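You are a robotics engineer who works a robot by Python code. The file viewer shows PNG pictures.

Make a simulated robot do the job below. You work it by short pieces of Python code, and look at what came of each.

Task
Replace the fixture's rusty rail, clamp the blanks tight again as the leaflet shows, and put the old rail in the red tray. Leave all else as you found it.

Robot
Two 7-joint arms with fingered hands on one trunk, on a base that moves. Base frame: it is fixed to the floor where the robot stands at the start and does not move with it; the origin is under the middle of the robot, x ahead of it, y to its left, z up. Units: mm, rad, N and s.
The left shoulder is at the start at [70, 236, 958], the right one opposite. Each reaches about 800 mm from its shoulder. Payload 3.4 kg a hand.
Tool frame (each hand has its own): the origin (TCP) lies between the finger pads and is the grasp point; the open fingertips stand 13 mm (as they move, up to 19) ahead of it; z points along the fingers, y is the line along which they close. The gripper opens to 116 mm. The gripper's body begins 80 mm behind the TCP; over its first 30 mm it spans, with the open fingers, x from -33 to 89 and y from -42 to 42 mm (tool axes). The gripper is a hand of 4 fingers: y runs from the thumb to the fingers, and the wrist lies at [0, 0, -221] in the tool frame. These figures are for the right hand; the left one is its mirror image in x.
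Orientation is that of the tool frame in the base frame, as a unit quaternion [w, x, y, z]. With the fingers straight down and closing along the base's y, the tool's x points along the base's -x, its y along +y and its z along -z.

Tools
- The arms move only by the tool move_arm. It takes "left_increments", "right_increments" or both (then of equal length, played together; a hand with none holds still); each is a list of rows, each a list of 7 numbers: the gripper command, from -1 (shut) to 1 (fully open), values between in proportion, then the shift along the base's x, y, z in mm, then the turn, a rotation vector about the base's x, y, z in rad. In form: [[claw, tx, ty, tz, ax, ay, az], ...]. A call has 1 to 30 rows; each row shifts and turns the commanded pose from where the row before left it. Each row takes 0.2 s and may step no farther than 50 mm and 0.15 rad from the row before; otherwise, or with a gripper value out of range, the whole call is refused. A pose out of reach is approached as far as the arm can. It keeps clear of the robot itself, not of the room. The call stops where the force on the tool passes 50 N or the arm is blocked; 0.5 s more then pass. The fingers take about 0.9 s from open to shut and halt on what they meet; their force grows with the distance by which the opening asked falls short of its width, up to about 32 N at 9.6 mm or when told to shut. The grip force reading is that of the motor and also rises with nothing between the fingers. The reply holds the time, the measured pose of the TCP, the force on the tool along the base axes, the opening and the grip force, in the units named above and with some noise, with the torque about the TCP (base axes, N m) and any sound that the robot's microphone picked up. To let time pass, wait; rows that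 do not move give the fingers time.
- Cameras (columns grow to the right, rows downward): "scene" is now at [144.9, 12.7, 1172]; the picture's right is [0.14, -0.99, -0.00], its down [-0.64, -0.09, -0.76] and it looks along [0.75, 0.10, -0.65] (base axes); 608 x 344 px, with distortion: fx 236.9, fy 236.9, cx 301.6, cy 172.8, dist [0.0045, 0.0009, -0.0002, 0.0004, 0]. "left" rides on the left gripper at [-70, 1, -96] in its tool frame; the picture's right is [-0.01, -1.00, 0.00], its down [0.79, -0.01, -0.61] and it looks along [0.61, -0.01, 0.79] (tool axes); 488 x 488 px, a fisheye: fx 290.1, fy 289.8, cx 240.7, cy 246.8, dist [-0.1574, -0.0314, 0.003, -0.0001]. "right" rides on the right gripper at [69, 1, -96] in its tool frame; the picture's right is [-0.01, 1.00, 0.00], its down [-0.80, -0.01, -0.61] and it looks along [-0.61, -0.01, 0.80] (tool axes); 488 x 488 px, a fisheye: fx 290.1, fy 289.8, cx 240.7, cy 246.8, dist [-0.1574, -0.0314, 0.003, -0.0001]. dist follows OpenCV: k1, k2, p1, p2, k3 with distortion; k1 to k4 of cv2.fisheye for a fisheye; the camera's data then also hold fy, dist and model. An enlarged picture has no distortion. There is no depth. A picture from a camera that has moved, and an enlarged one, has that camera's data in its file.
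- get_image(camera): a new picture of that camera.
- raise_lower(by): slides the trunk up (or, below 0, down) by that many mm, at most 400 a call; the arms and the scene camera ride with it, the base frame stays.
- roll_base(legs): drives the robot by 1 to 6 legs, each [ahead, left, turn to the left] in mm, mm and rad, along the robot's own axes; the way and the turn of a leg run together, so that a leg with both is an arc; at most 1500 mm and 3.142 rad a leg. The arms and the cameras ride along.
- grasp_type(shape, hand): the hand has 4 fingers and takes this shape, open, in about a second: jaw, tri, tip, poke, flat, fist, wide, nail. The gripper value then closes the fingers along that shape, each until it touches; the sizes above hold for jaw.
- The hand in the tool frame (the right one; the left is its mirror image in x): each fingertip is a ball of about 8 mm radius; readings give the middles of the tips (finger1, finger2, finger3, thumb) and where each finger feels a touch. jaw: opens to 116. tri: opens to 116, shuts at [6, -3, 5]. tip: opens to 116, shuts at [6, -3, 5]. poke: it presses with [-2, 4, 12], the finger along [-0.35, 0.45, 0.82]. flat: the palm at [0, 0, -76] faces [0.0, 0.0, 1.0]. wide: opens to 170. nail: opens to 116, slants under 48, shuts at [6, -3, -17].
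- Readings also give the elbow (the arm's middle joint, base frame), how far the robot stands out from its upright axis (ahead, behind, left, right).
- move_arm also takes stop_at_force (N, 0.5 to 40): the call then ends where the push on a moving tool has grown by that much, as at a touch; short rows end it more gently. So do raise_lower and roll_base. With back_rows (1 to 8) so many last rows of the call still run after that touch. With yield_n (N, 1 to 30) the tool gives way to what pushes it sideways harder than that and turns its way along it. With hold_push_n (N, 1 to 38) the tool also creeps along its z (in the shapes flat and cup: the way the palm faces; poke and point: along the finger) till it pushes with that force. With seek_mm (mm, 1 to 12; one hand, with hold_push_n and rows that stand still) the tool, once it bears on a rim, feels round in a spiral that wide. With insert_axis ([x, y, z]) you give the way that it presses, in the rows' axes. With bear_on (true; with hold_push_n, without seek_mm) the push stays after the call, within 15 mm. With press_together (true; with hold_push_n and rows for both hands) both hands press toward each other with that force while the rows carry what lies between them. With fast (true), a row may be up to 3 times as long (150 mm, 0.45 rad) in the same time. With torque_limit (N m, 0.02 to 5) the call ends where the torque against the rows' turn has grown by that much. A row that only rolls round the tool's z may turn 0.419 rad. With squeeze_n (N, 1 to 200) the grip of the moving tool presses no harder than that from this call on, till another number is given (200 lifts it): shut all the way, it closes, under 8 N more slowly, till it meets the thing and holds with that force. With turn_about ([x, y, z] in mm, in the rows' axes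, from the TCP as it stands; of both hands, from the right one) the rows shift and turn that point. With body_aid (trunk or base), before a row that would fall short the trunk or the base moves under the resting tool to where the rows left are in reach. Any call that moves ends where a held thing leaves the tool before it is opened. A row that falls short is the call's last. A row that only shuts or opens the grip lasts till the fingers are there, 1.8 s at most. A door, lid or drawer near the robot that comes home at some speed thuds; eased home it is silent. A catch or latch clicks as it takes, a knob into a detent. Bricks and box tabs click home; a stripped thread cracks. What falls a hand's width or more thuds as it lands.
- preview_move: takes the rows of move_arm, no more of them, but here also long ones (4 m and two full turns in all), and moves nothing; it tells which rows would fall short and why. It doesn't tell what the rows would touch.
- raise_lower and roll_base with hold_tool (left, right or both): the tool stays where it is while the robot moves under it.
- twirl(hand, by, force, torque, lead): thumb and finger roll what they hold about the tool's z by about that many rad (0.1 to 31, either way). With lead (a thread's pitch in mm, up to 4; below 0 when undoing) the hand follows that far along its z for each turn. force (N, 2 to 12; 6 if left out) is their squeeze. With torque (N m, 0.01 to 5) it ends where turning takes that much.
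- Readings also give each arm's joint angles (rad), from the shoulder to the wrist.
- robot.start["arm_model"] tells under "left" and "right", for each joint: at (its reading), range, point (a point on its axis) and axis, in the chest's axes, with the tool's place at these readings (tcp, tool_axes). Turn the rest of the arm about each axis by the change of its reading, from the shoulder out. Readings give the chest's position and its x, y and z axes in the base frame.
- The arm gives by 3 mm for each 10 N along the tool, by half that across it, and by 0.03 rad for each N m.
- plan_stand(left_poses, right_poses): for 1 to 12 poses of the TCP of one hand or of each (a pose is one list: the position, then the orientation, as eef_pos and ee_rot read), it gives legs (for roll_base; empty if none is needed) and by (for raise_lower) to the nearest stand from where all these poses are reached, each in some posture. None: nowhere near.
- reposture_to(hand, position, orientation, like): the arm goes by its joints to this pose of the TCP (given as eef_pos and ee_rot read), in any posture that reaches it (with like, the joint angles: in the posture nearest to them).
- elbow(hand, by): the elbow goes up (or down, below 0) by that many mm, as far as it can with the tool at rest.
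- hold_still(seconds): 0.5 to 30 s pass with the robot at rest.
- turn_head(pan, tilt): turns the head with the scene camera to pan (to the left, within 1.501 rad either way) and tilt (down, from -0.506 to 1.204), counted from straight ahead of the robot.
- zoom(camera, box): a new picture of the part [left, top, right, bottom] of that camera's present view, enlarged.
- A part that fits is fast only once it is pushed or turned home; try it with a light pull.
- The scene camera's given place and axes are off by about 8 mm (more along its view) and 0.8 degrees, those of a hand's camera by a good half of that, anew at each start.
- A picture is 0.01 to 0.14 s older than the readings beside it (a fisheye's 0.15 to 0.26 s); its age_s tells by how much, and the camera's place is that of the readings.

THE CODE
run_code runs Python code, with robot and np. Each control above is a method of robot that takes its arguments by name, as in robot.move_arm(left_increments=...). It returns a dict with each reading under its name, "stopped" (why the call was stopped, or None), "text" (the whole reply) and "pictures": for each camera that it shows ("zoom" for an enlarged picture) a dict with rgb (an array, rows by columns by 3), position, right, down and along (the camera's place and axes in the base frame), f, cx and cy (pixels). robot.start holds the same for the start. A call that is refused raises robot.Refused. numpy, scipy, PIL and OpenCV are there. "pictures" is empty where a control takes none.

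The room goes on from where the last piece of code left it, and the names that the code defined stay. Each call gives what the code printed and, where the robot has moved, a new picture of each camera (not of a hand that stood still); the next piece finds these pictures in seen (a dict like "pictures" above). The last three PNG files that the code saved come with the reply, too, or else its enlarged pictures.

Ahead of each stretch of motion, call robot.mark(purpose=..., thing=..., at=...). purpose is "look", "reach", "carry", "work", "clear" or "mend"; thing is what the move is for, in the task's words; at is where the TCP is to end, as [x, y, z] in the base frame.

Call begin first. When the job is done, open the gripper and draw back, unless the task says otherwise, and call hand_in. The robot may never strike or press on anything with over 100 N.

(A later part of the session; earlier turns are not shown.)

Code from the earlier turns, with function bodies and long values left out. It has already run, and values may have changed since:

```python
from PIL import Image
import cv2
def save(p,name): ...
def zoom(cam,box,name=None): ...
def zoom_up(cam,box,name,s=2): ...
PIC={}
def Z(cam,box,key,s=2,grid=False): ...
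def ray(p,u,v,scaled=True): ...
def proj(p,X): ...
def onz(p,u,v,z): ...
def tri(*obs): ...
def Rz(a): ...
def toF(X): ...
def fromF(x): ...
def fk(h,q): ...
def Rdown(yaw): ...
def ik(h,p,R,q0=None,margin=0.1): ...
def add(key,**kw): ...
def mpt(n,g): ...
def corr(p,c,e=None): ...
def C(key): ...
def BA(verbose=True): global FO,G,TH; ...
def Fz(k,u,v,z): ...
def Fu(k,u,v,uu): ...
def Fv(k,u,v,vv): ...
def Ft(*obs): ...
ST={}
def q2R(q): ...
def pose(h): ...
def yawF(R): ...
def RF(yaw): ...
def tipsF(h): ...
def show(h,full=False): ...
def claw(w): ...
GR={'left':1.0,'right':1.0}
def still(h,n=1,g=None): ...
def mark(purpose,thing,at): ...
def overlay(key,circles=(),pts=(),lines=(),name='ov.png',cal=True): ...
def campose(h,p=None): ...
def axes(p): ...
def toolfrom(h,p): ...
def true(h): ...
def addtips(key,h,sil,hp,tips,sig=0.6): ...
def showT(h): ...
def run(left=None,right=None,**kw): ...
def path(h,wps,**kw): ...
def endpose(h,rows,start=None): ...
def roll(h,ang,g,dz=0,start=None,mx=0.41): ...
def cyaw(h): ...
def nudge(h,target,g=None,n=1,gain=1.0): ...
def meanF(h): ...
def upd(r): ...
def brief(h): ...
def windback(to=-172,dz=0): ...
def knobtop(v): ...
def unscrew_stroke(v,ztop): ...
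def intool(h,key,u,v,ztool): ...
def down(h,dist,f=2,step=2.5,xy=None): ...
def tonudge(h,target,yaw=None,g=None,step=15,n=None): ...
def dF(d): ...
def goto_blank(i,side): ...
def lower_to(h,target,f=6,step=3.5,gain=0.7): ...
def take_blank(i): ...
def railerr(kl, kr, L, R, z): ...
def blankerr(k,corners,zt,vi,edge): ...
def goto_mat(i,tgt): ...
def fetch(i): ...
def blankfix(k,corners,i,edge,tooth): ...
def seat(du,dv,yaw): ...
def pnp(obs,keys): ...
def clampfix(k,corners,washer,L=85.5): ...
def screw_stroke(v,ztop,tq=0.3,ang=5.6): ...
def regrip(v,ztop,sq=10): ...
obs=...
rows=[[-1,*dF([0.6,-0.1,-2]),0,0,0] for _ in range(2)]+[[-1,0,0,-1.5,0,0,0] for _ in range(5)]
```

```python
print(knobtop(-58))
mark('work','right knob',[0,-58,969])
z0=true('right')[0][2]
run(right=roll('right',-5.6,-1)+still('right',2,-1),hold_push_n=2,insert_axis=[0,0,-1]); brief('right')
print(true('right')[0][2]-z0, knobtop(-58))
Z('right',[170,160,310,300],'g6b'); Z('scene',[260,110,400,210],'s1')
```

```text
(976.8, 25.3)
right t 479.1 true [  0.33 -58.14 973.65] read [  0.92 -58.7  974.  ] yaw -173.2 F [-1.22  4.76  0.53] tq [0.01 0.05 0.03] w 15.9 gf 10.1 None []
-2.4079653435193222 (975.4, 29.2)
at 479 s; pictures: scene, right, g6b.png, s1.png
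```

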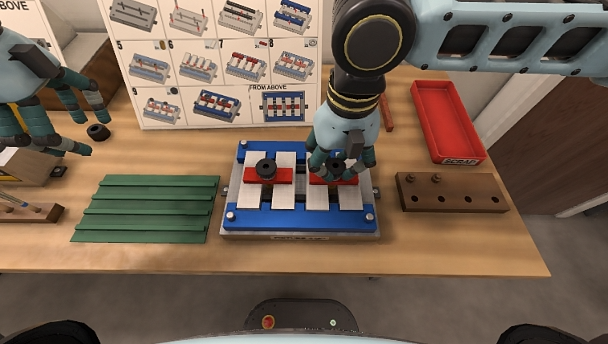

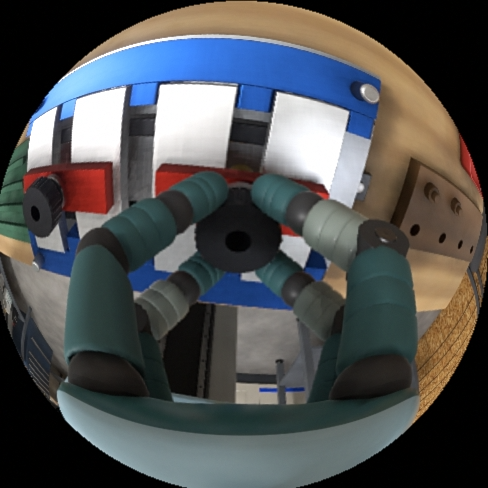

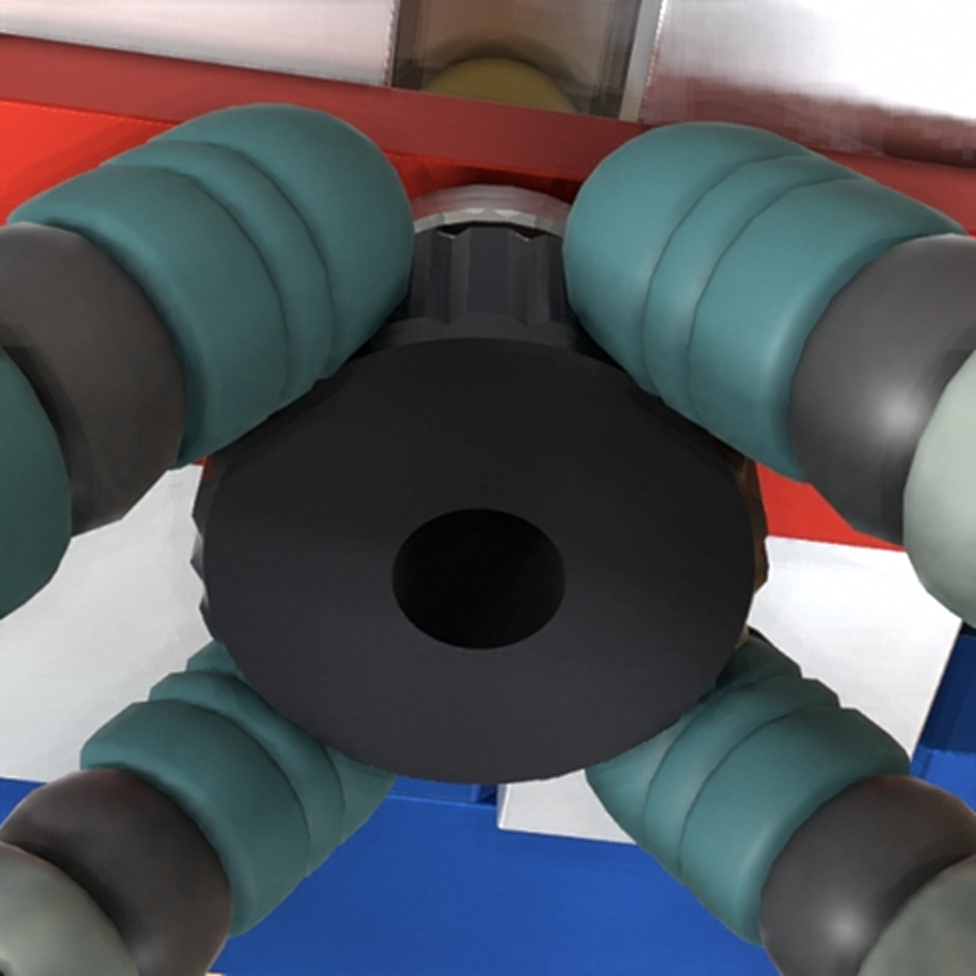

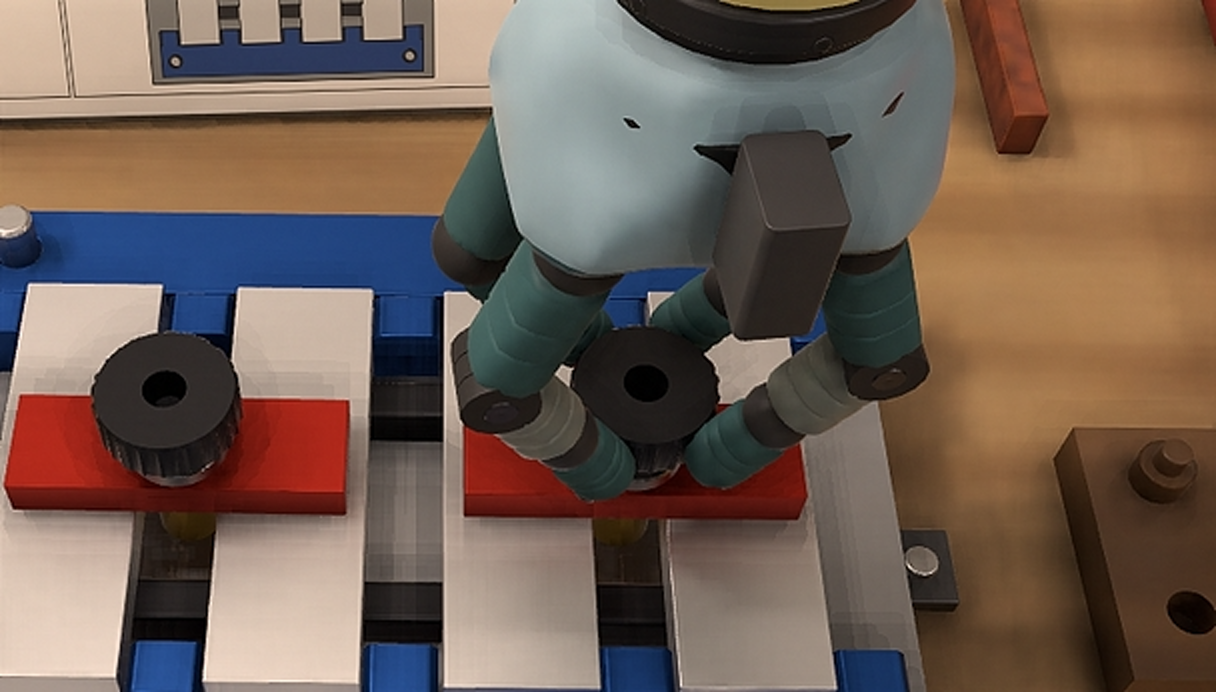

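```python
screw_stroke(-57.5,975.4); k=knobtop(-58); print(k)
if ST['stopped'] is None and 973.6<k[0]<974.8:
    screw_stroke(-57.5,k[0]); print(knobtop(-58))
```

```text
right t 486.0 true [  0.66 -56.76 974.67] read [  0.74 -58.02 975.8 ] yaw 147.4 F [0.11 0.34 0.1 ] tq [ 0.01  0.   -0.01] w 16.0 gf 8.1 None []
right t 489.4 true [  0.26 -56.89 972.41] read [  0.49 -57.88 973.1 ] yaw -173.7 F [-0.33  3.19  0.24] tq [-0.05  0.03 -0.02] w 13.7 gf 9.6 None []
(974.0, 28.3)
right t 496.2 true [  0.96 -58.25 973.86] read [  0.9  -60.15 973.2 ] yaw 147.7 F [0.46 0.23 0.4 ] tq [ 0.04  0.03 -0.03] w 15.3 gf 6.7 None []
right t 499.6 true [  1.34 -57.93 971.77] read [  1.74 -57.54 971.9 ] yaw -173.4 F [ 2.1  -0.29  0.68] tq [-0.01 -0.03  0.03] w 16.2 gf 10.0 None []
(972.6, 28.7)
at 500 s; pictures: scene, 735_zoom.png, 743_zoom.png
```

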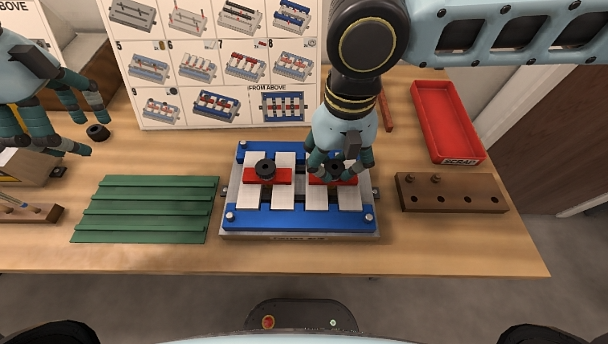

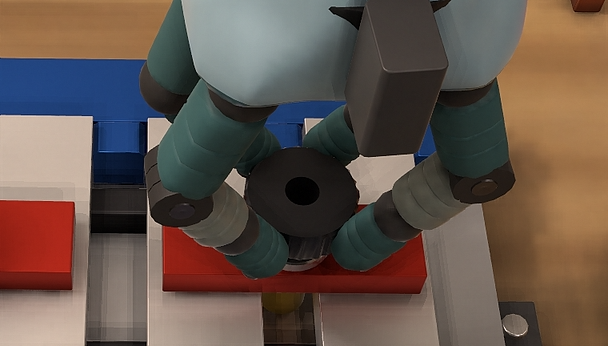

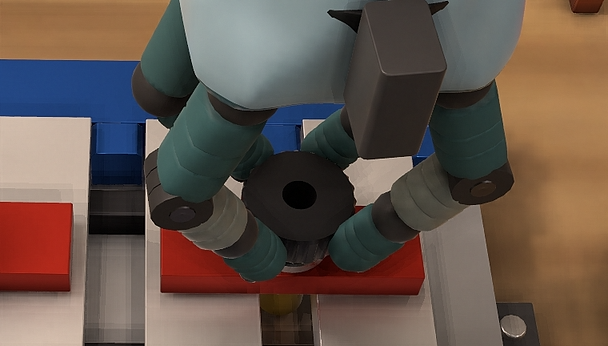

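```python
screw_stroke(-57.8,972.6,tq=0.2); print(knobtop(-58))
```

```text
right t 505.7 true [ -0.65 -57.19 970.37] read [  0.38 -58.22 971.3 ] yaw 147.4 F [-0.26 -0.17  0.3 ] tq [-0.04 -0.05 -0.02] w 16.0 gf 7.0 None []
right t 509.5 true [ -0.06 -56.14 969.46] read [  0.94 -58.38 968.6 ] yaw -173.6 F [-0.16 -2.22  0.27] tq [-0.03 -0.01  0.05] w 14.8 gf 9.5 None []
(971.0, 29.3)
at 509 s; pictures: scene, 752_zoom.png
```

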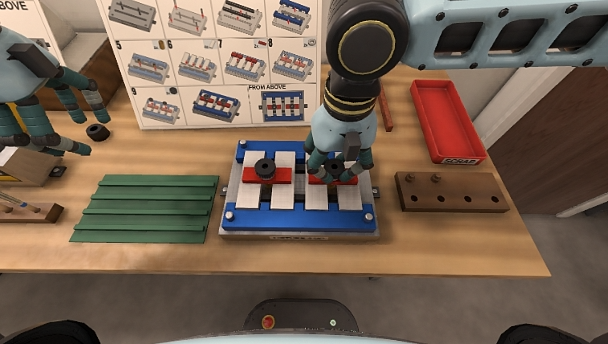

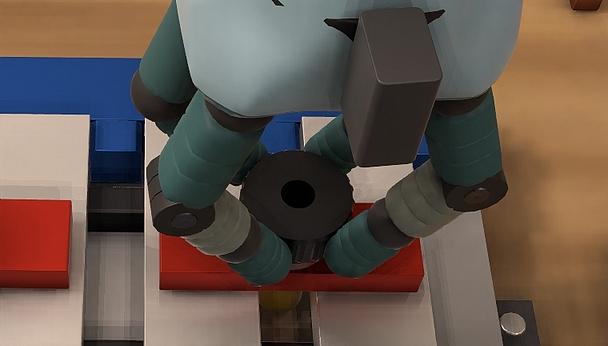

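```python
regrip(-57.6,971.0,sq=12)
run(right=roll('right',-5.6,-1,dz=-1.0,mx=0.2),torque_limit=0.25); brief('right')
Z('right',[170,160,310,300],'g6a'); Z('scene',[260,110,400,210],'s1')
```

```text
right t 515.4 true [  0.86 -57.67 968.83] read [ -0.44 -57.51 968.5 ] yaw 147.4 F [-0.05 -1.36 -0.3 ] tq [ 0.   -0.01  0.03] w 14.7 gf 7.6 None []
right t 520.2 true [  0.01 -57.28 968.78] read [  0.3  -56.79 968.8 ] yaw -81.5 F [-0.64 -2.24 -0.4 ] tq [0.02 0.01 0.02] w 14.4 gf 11.7 stopped in row 21 (right hand): the torque grew by the amount asked; the commanded pose is now the measured one []
at 520 s; pictures: scene, right, g6a.png, s1.png
```

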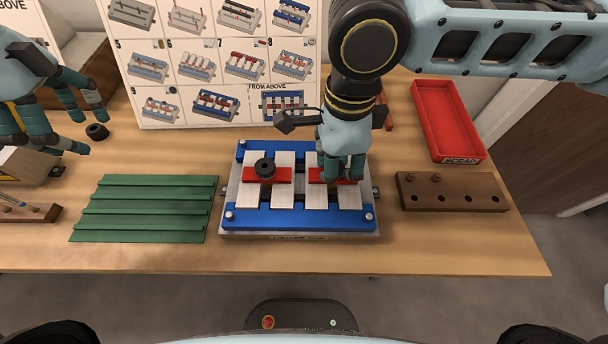

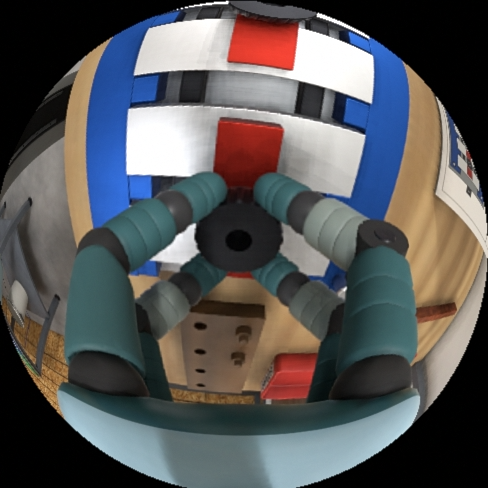

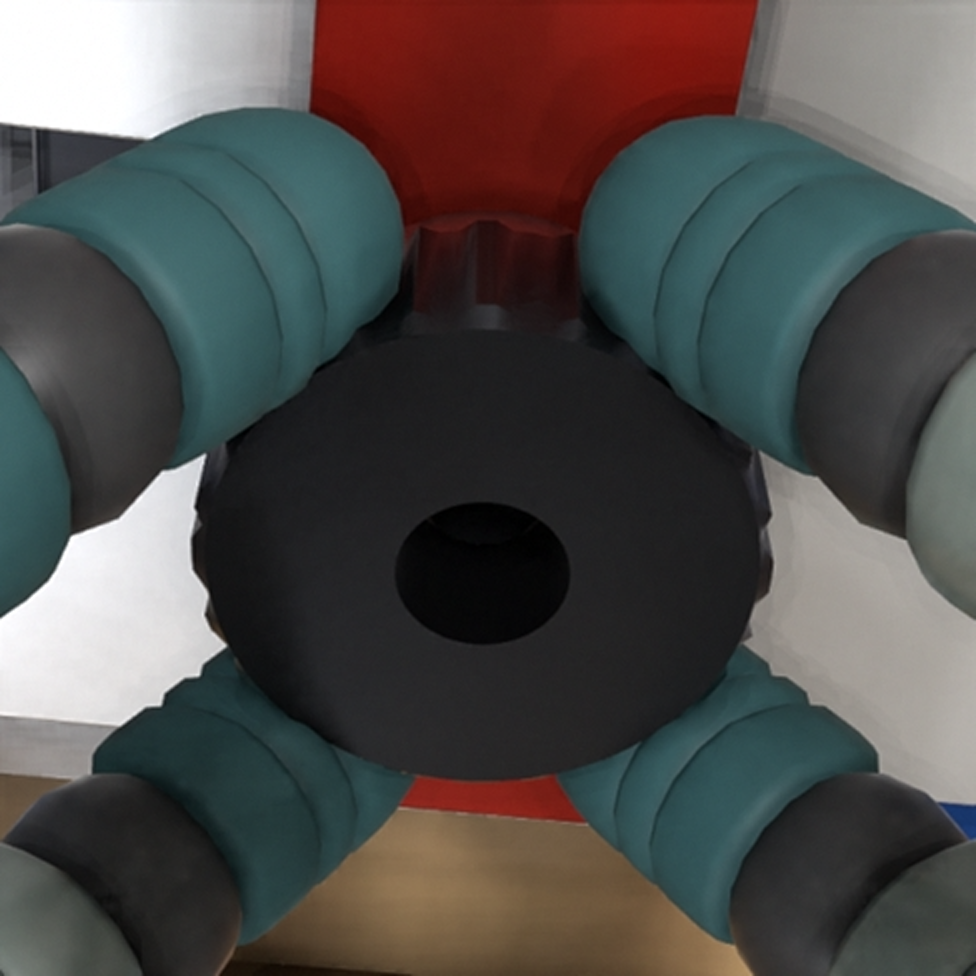

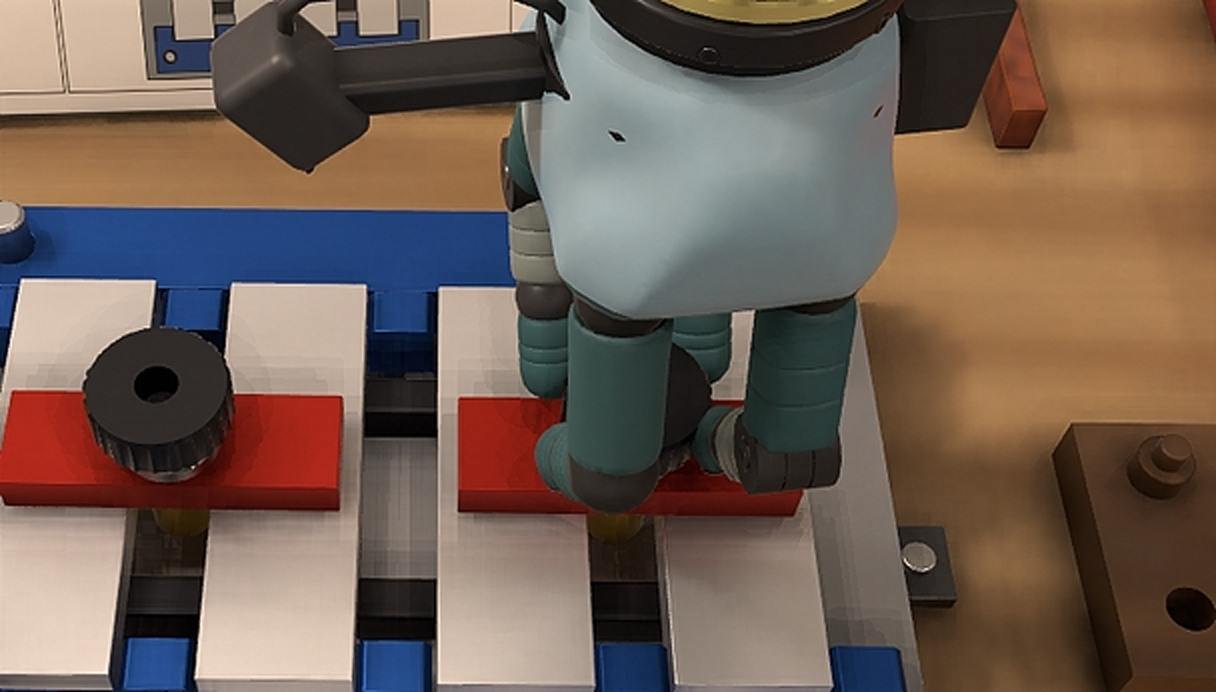

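```python
run(right=roll('right',-0.35,-1,mx=0.05)+still('right',2,-1),torque_limit=0.35); brief('right')
Z('right',[170,160,310,300],'g6b'); Z('scene',[350,55,500,175],'s2')
```

```text
right t 521.8 true [ -0.72 -57.91 967.13] read [  0.26 -57.01 968.6 ] yaw -89.8 F [ 1.12 -0.32  0.5 ] tq [0.   0.03 0.25] w 14.8 gf 12.0 stopped in row 4 (right hand): the torque grew by the amount asked; the commanded pose is now the measured one []
at 522 s; pictures: scene, right, g6b.png, s2.png
```

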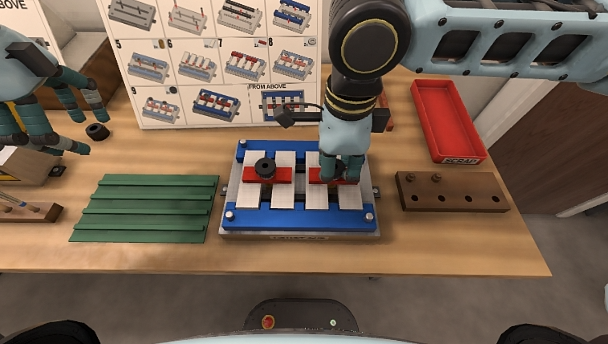

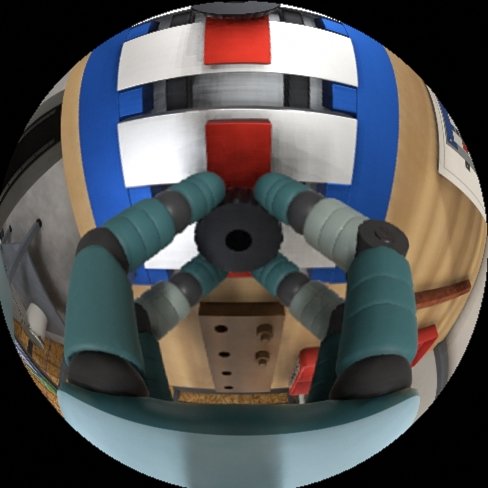

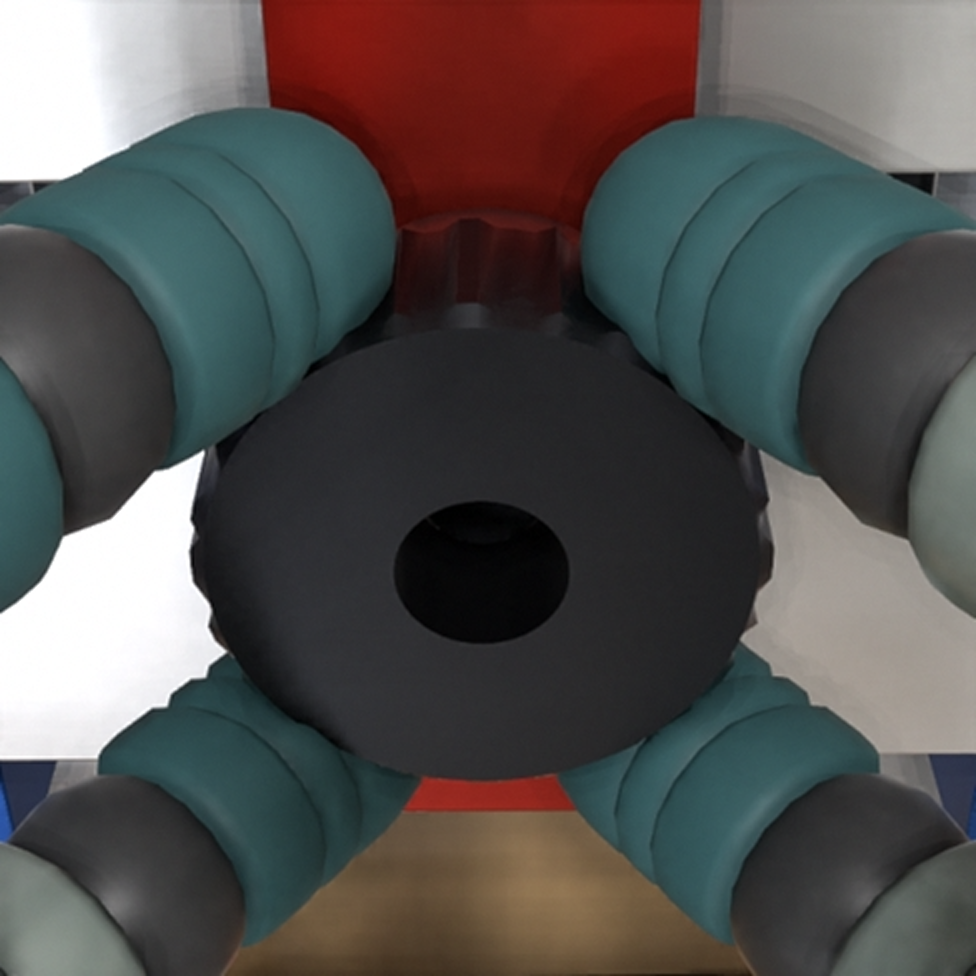

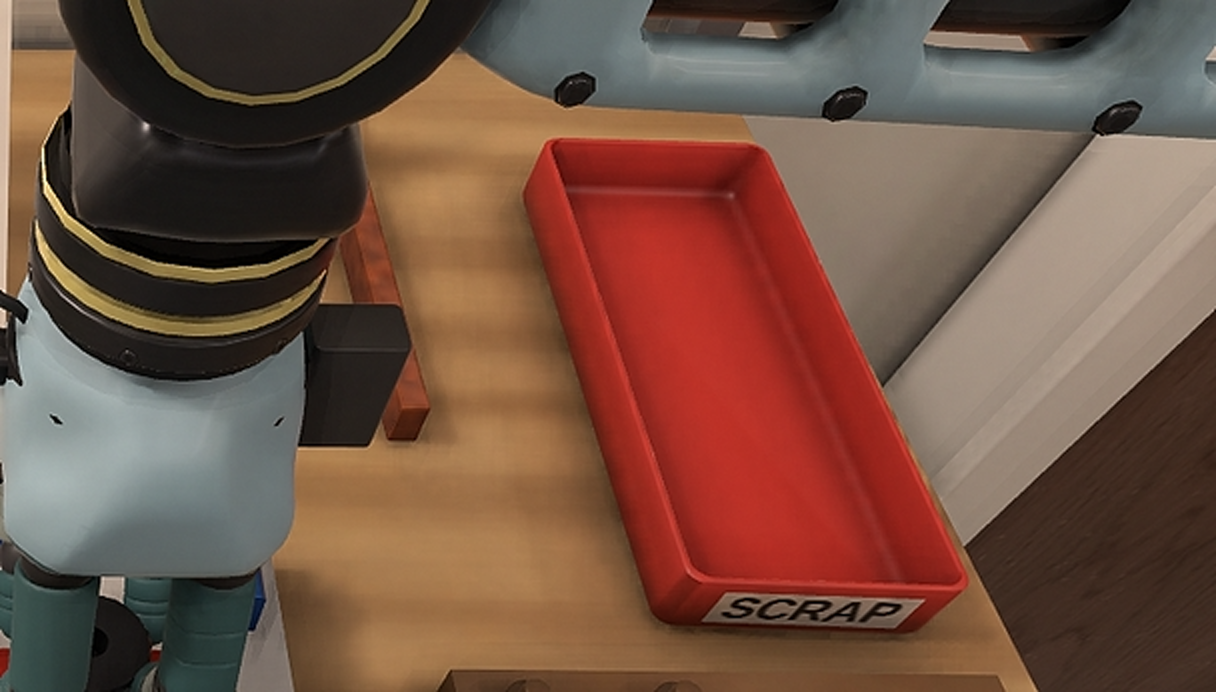

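```python
mark('clear','right knob',[0,-58,1005])
rows=still('right',1,claw(42)); GR['right']=claw(42); run(right=rows)
mark('reach','old rail',[267,-206,899.7])
rows=path('right',[[0,-58,1015],[240,-195,1000],[267,-206,932]],yaw=0,g=claw(28),step=45,rs=(0.15,0.85),gs=(0.3,0.8),rad=30); 
print(len(rows), robot.preview_move(right_increments=rows)['text'][:300])
run(right=rows+still('right',2,claw(28))); GR['right']=claw(28); brief('right')
Z('right',[90,20,390,420],'g8'); Z('scene',[225,130,386,220],'s1'); print(knobtop(58),knobtop(-58))
```

```text
17 every row is in reach
right fingertips at the last pose, as now bent (base frame): [[841.0, -211.0, 928.0], [877.0, -223.0, 927.0], [861.0, -279.0, 928.0], [825.0, -269.0, 928.0]]
right t 527.0 true [ 267.49 -207.29  931.27] read [ 269.62 -207.61  931.2 ] yaw -0.9 F [ 0.18  0.22 -0.07] tq [ 0.   -0.01 -0.01] w 26.4 gf 0.0 None []
(970.4, 42.2) (970.0, 38.1)
at 527 s; pictures: scene, right, g8.png, s1.png
```

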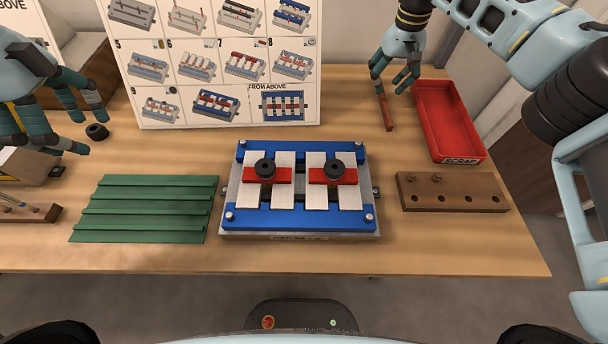

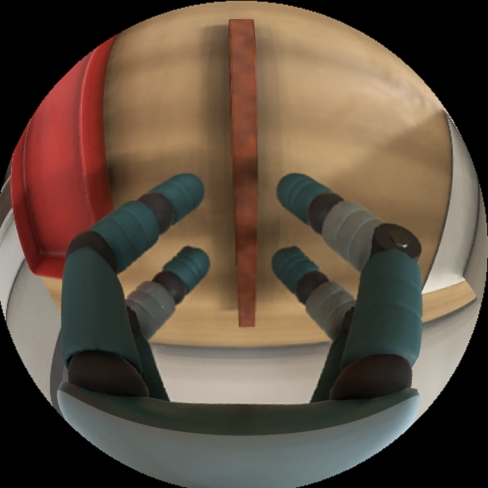

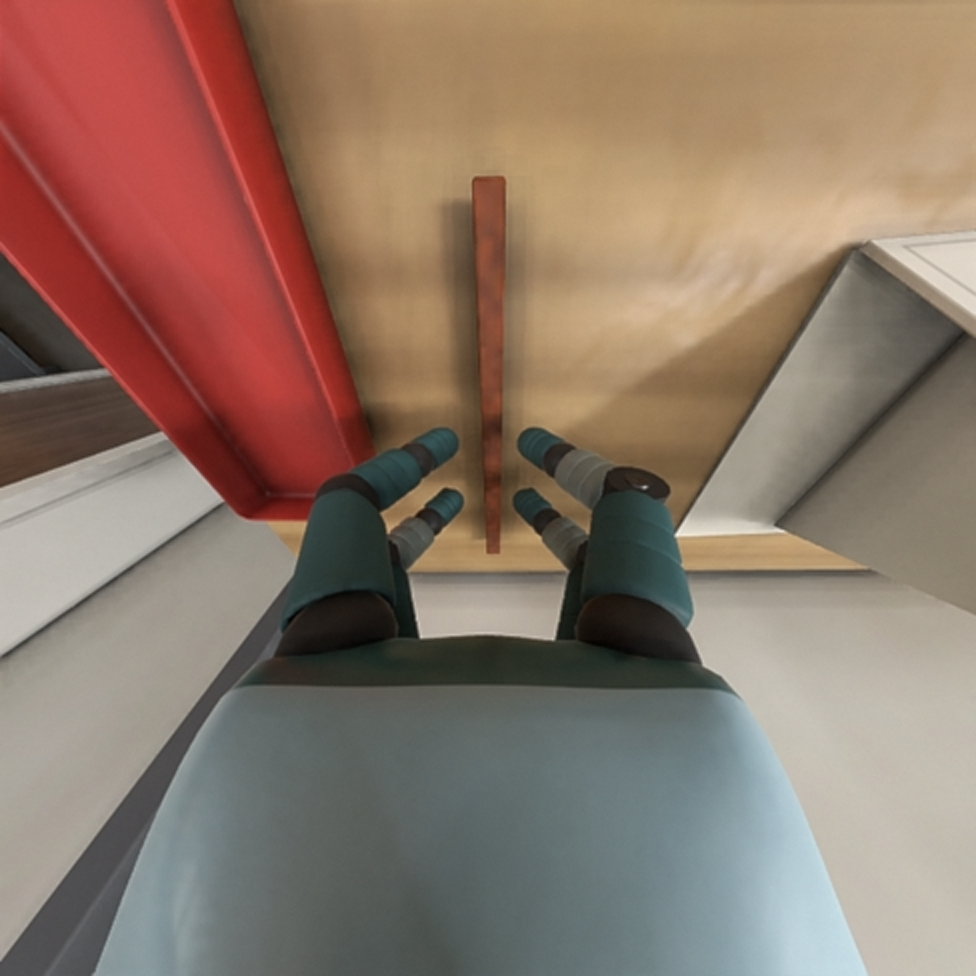

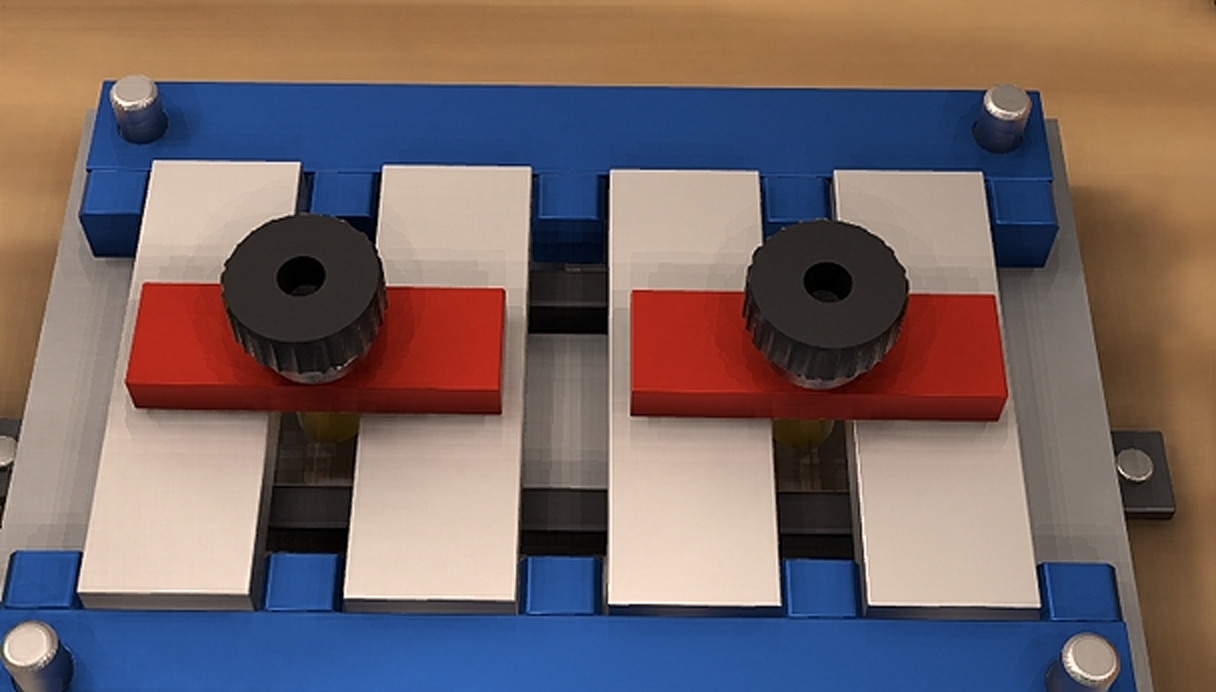

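```python
a=Fz('g8',488.5,177,898.8); b=Fz('g8',492.5,553,898.8); print(a,b,(a+b)/2)
for uv in [(552,140),(765,146),(690,578),(966,584)]: print(Fz('s2',*uv,913))
print(ST['right_fingertips'])
```

```text
[ 162.   -205.03  898.8 ] [ 369.86 -205.13  898.8 ] [ 265.93 -205.08  898.8 ]
[ 312.41 -291.31  913.  ]
[ 309.61 -385.43  913.  ]
[  68.45 -279.83  913.  ]
[  67.13 -375.95  913.  ]
[[19.7, 21.6, 4.9], [-18.6, 22.4, 4.9], [-18.9, -21.5, 4.9], [17.9, -21.2, 4.4]]
at 527 s; pictures: none, as the robot has not moved
```

```python
mark('reach','old rail',[266.3,-205.3,899])
run(right=tonudge('right',[266.3,-205.3,898.5],yaw=0,n=5)+still('right',1),stop_at_force=8); brief('right')
if ST['stopped'] is None:
    run(right=nudge('right',[266.3,-205.3,899.0],gain=0.6)+still('right',2,-1),squeeze_n=22); GR['right']=-1; brief('right')
    gz=true('right')[0][2]; print(gz, ST['right_fingertips'], ST.get('right_touch'))
```

```text
right t 529.4 true [ 267.79 -205.87  898.41] read [ 267.21 -203.29  898.8 ] yaw -0.0 F [-1.13 -0.41  0.  ] tq [-0.01 -0.02  0.  ] w 26.4 gf 0.1 None []
right t 531.1 true [ 264.96 -203.92  898.21] read [ 265.71 -203.49  897.7 ] yaw 0.2 F [-0.26 -0.61  0.16] tq [0.01 0.04 0.01] w 6.9 gf 22.2 None []
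898.2067233836488 [[18.7, 11.1, 4.3], [-18.7, 11.5, 4.7], [-19.2, -9.5, 4.3], [17.7, -9.7, 3.8]] [[18.7, 7.0, 3.4], [-19.3, 6.0, 5.2], [-18.9, -5.7, 3.4], [18.1, -4.7, 3.9]]
at 531 s; pictures: scene, right
```

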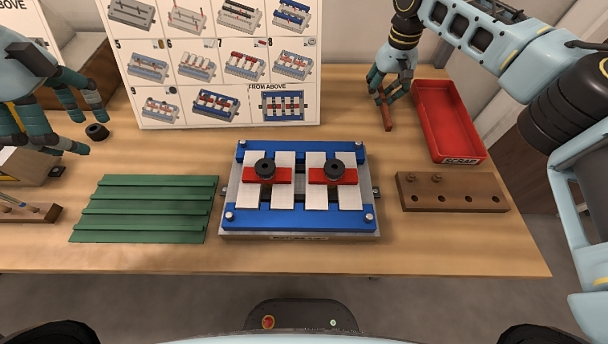

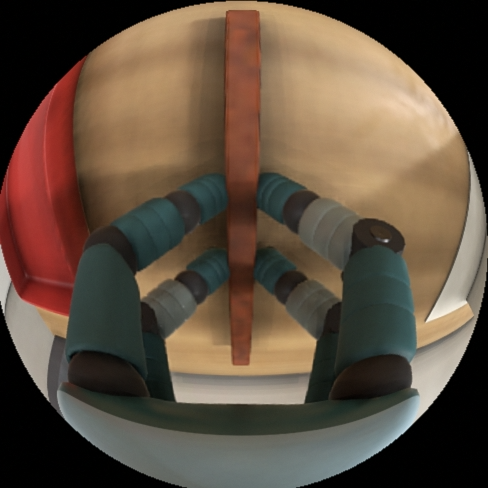

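```python
mark('carry','old rail',[189.5,-333,901])
rows=path('right',[[264,-206,965],[189.5,-333,965],[189.5,-333,940]],yaw=-2.4,step=30,rs=(0.25,0.8),rad=25)
print(len(rows)); run(right=rows+still('right',2),stop_at_force=None) if False else run(right=rows+still('right',2)); brief('right')
Z('scene',[390,40,510,175],'s2')
```

```text
12
right t 534.7 true [ 188.59 -333.86  939.52] read [ 190.01 -334.03  940.2 ] yaw -3.5 F [-0.15 -0.02 -3.99] tq [-0.    0.01 -0.01] w 6.9 gf 21.9 None []
at 535 s; pictures: scene, right, s2.png
```

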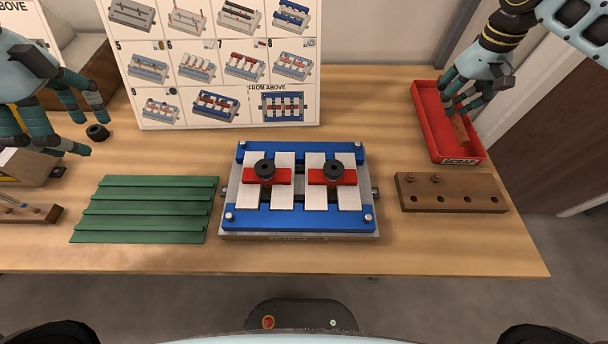

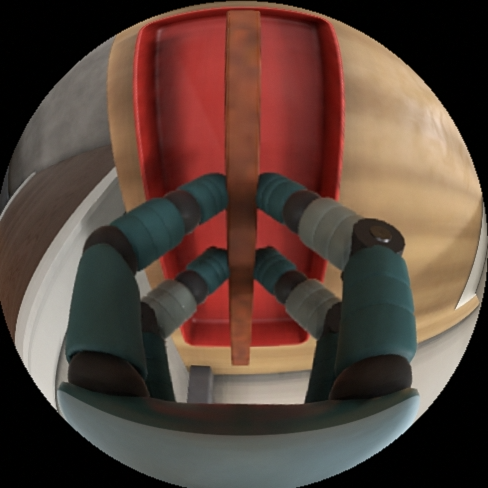

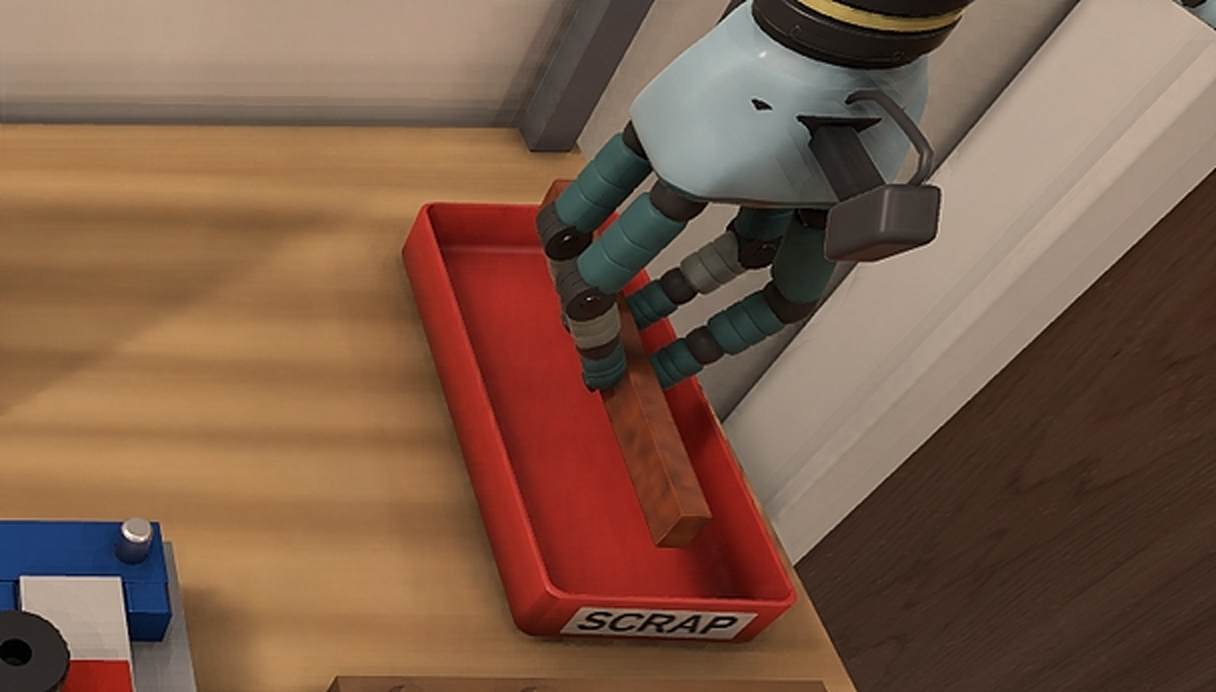

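```python
print('rail ends',Fz('s2',697,516,940.1),Fz('s2',565,182,940.1))
for uv in [(430,205),(552,597),(795,599)]: print(Fz('s2',*uv,913))
p=dict(robot.get_image(camera='right')['pictures']['right']); p['cam']='right'; p['s']=1; PIC['f']=p
print('rail',Fz('f',243,10,940.1),Fz('f',240,364,940.1))
for uv in [(142,28),(333,22),(185,344),(305,344),(137,150),(343,150)]: print(uv,Fz('f',*uv,913))
```

```text
rail ends [  86.41 -328.66  940.1 ] [ 292.55 -340.7   940.1 ]
[ 311.69 -292.25  913.  ]
[  67.19 -280.53  913.  ]
[  67.41 -376.26  913.  ]
rail [  86.06 -326.21  940.1 ] [ 291.63 -340.53  940.1 ]
(142, 28) [  74.01 -375.79  913.  ]
(333, 22) [  74.53 -280.03  913.  ]
(185, 344) [ 307.02 -385.28  913.  ]
(305, 344) [ 312.84 -290.59  913.  ]
(137, 150) [ 153.76 -380.31  913.  ]
(343, 150) [ 159.73 -284.2   913.  ]
at 535 s; pictures: none, as the robot has not moved
```

```python
rows=[[-1,*dF([0.4,0.3,-9]),0,0,0] for _ in range(3)]+[[-1,0,0,-3,0,0,0] for _ in range(6)]
run(right=rows,stop_at_force=5); brief('right'); print(ST.get('right_touch'))
Z('scene',[390,40,510,175],'s2')
```

```text
right t 537.5 true [ 191.94 -332.47  902.01] read [ 190.97 -332.22  903.8 ] yaw -3.4 F [ 0.84  0.74 -3.7 ] tq [-0.03 -0.02 -0.05] w 6.1 gf 21.5 stopped in row 9 (right hand): the force on the tool changed by as much as was asked; the commanded pose now lies on the row's line, as far along as the tool got []
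[[19.1, 5.9, 4.4], [-19.6, 5.6, 4.9], [-19.2, -6.4, 4.1], [17.9, -5.9, 4.1]]
at 537 s; pictures: scene, right, s2.png
```

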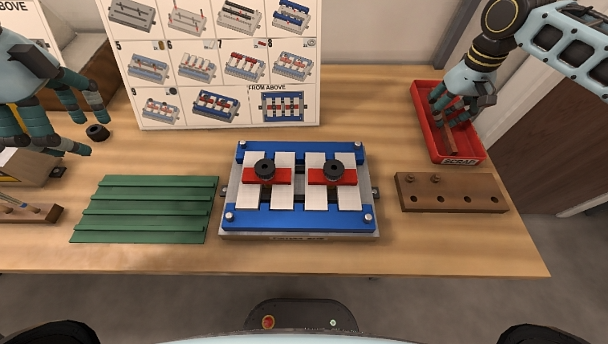

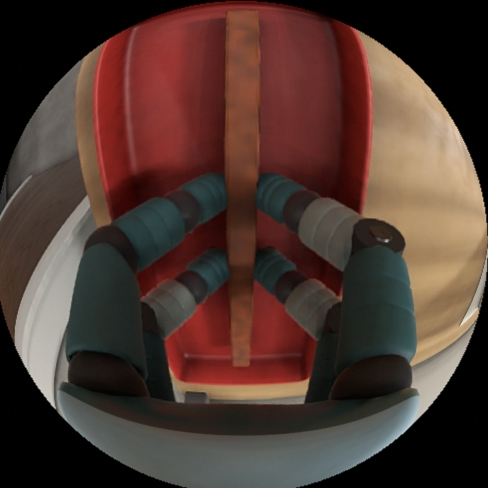

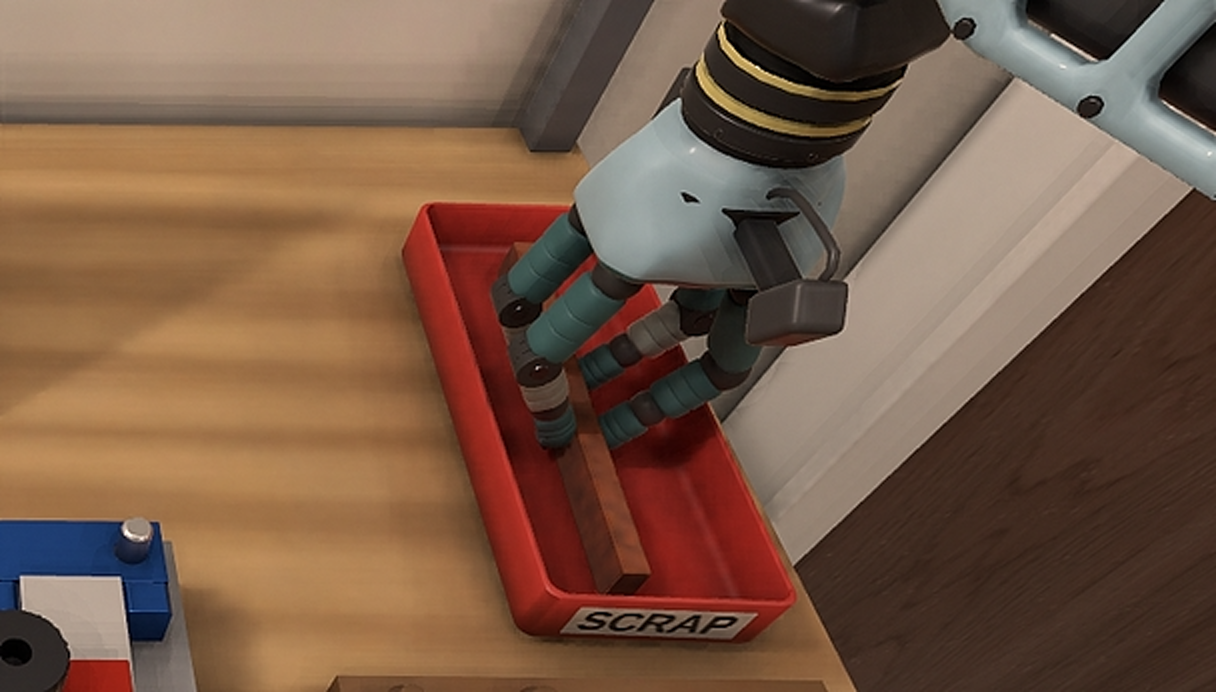

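```python
mark('clear','old rail',[130,-300,1030])
rows=[[-1,0,0,-1.5,0,0,0]]+still('right',1,claw(23))
run(right=rows); GR['right']=claw(23); brief('right')
rows=path('right',[[191,-332.5,975],[130,-300,1040]],g=claw(46),gs=(0.5,1),step=35,rad=25)
run(right=rows+still('right',1,claw(46))); GR['right']=claw(46); brief('right')
Z('scene',[390,40,510,175],'s2'); Z('scene',[205,125,395,250],'s1'); Z('scene',[0,60,230,260],'s3')
```

```text
right t 538.6 true [ 189.86 -332.05  901.72] read [ 190.8  -332.36  900.7 ] yaw -3.5 F [ 0.24  0.27 -0.3 ] tq [ 0.   -0.01 -0.01] w 22.9 gf 0.1 None []
right t 541.3 true [ 130.13 -299.99 1039.7 ] read [ 130.36 -299.17 1039.2 ] yaw -3.3 F [ 0.34 -0.11  0.2 ] tq [ 0.01  0.   -0.01] w 45.1 gf 0.1 None []
at 541 s; pictures: scene, right, s2.png, s1.png, s3.png
```

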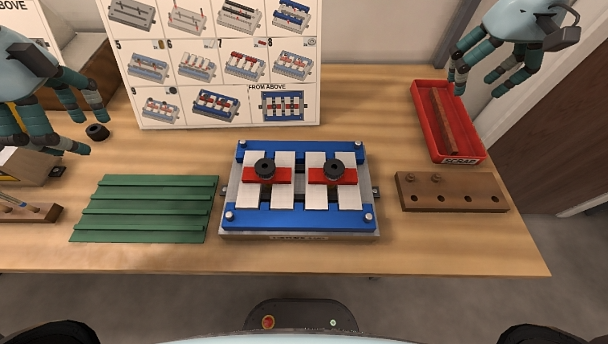

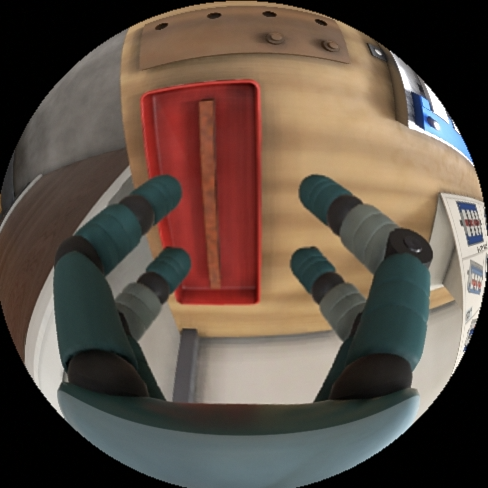

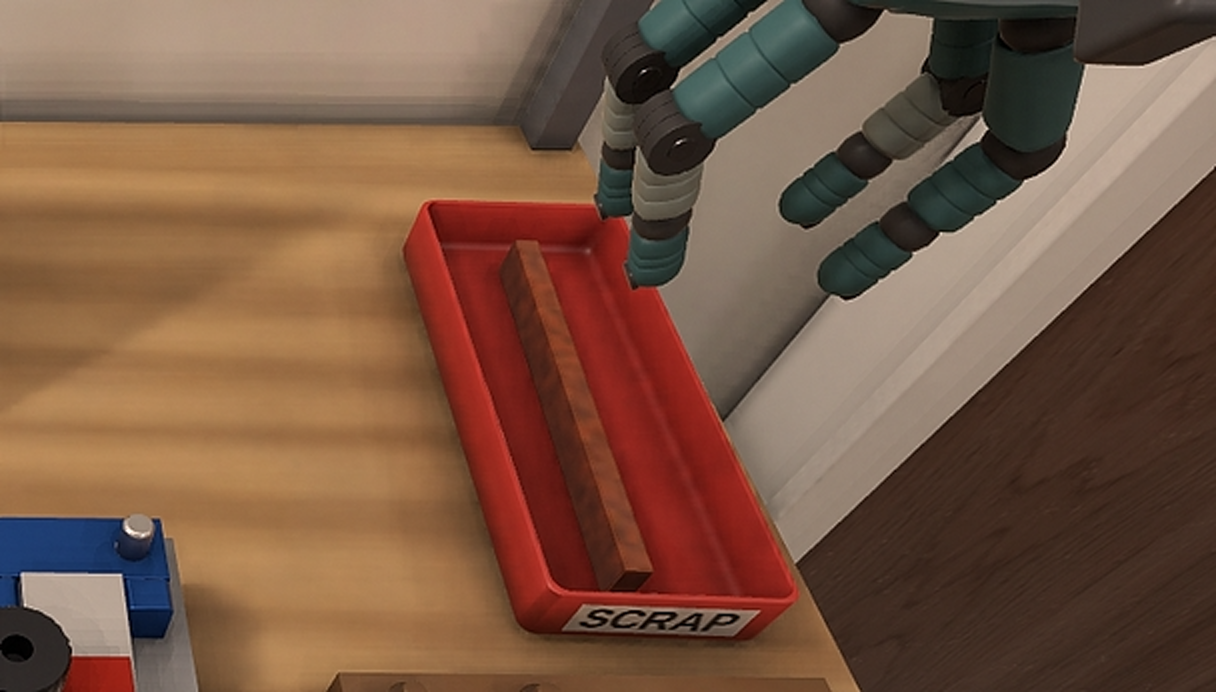

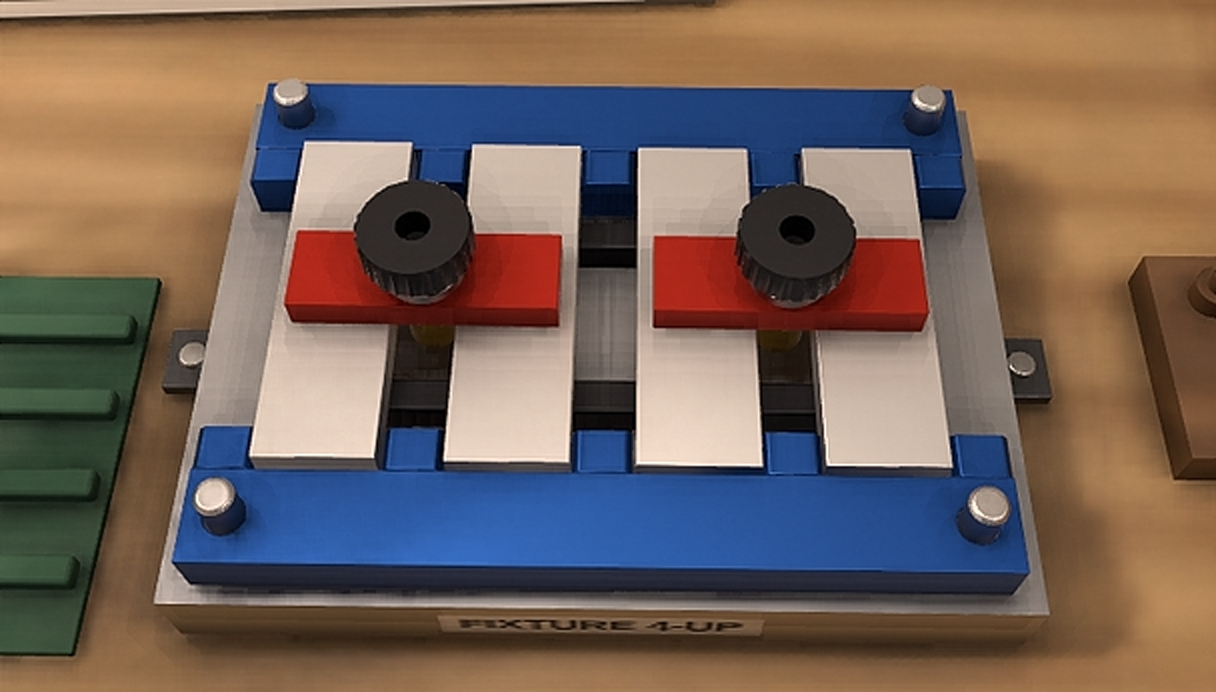

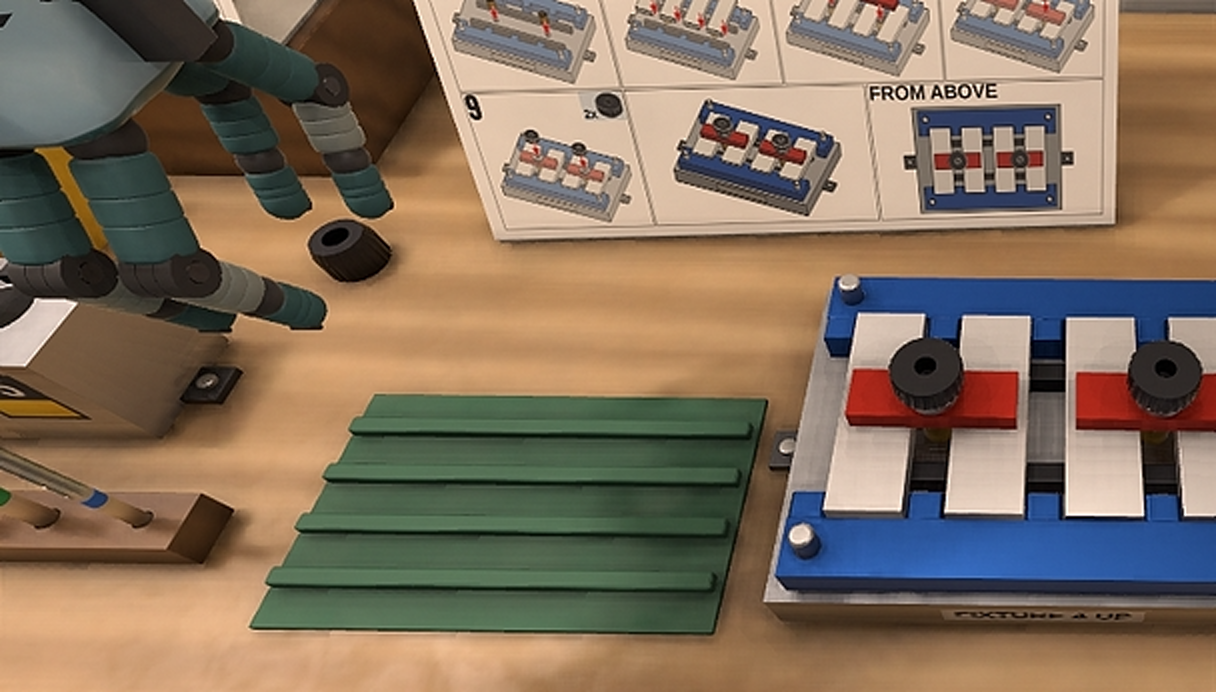

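```python
s=robot.start['pictures']['scene']
Image.fromarray(cv2.resize(s['rgb'],None,fx=2.5,fy=2.5,interpolation=cv2.INTER_CUBIC)).save('start.png')
n=robot.get_image(camera='scene')['pictures']['scene']
Image.fromarray(cv2.resize(n['rgb'],None,fx=2.5,fy=2.5,interpolation=cv2.INTER_CUBIC)).save('now.png')
k=Fz('s3',335,236,900); print('spare knob',k)
ps=dict(s); ps['s']=2.5; print(proj(ps,fromF(k)))
print([ (k,v['cam']) for k,v in PIC.items()][:30])
```

```text
spare knob [145.14 467.04 900.  ]
[518.78 193.43]
Traceback (most recent call last):
  File "code136", line 7, in <module>
    print([ (k,v['cam']) for k,v in PIC.items()][:30])
               ~^^^^^^^
KeyError: 'cam'
at 541 s; pictures: start.png, now.png
```

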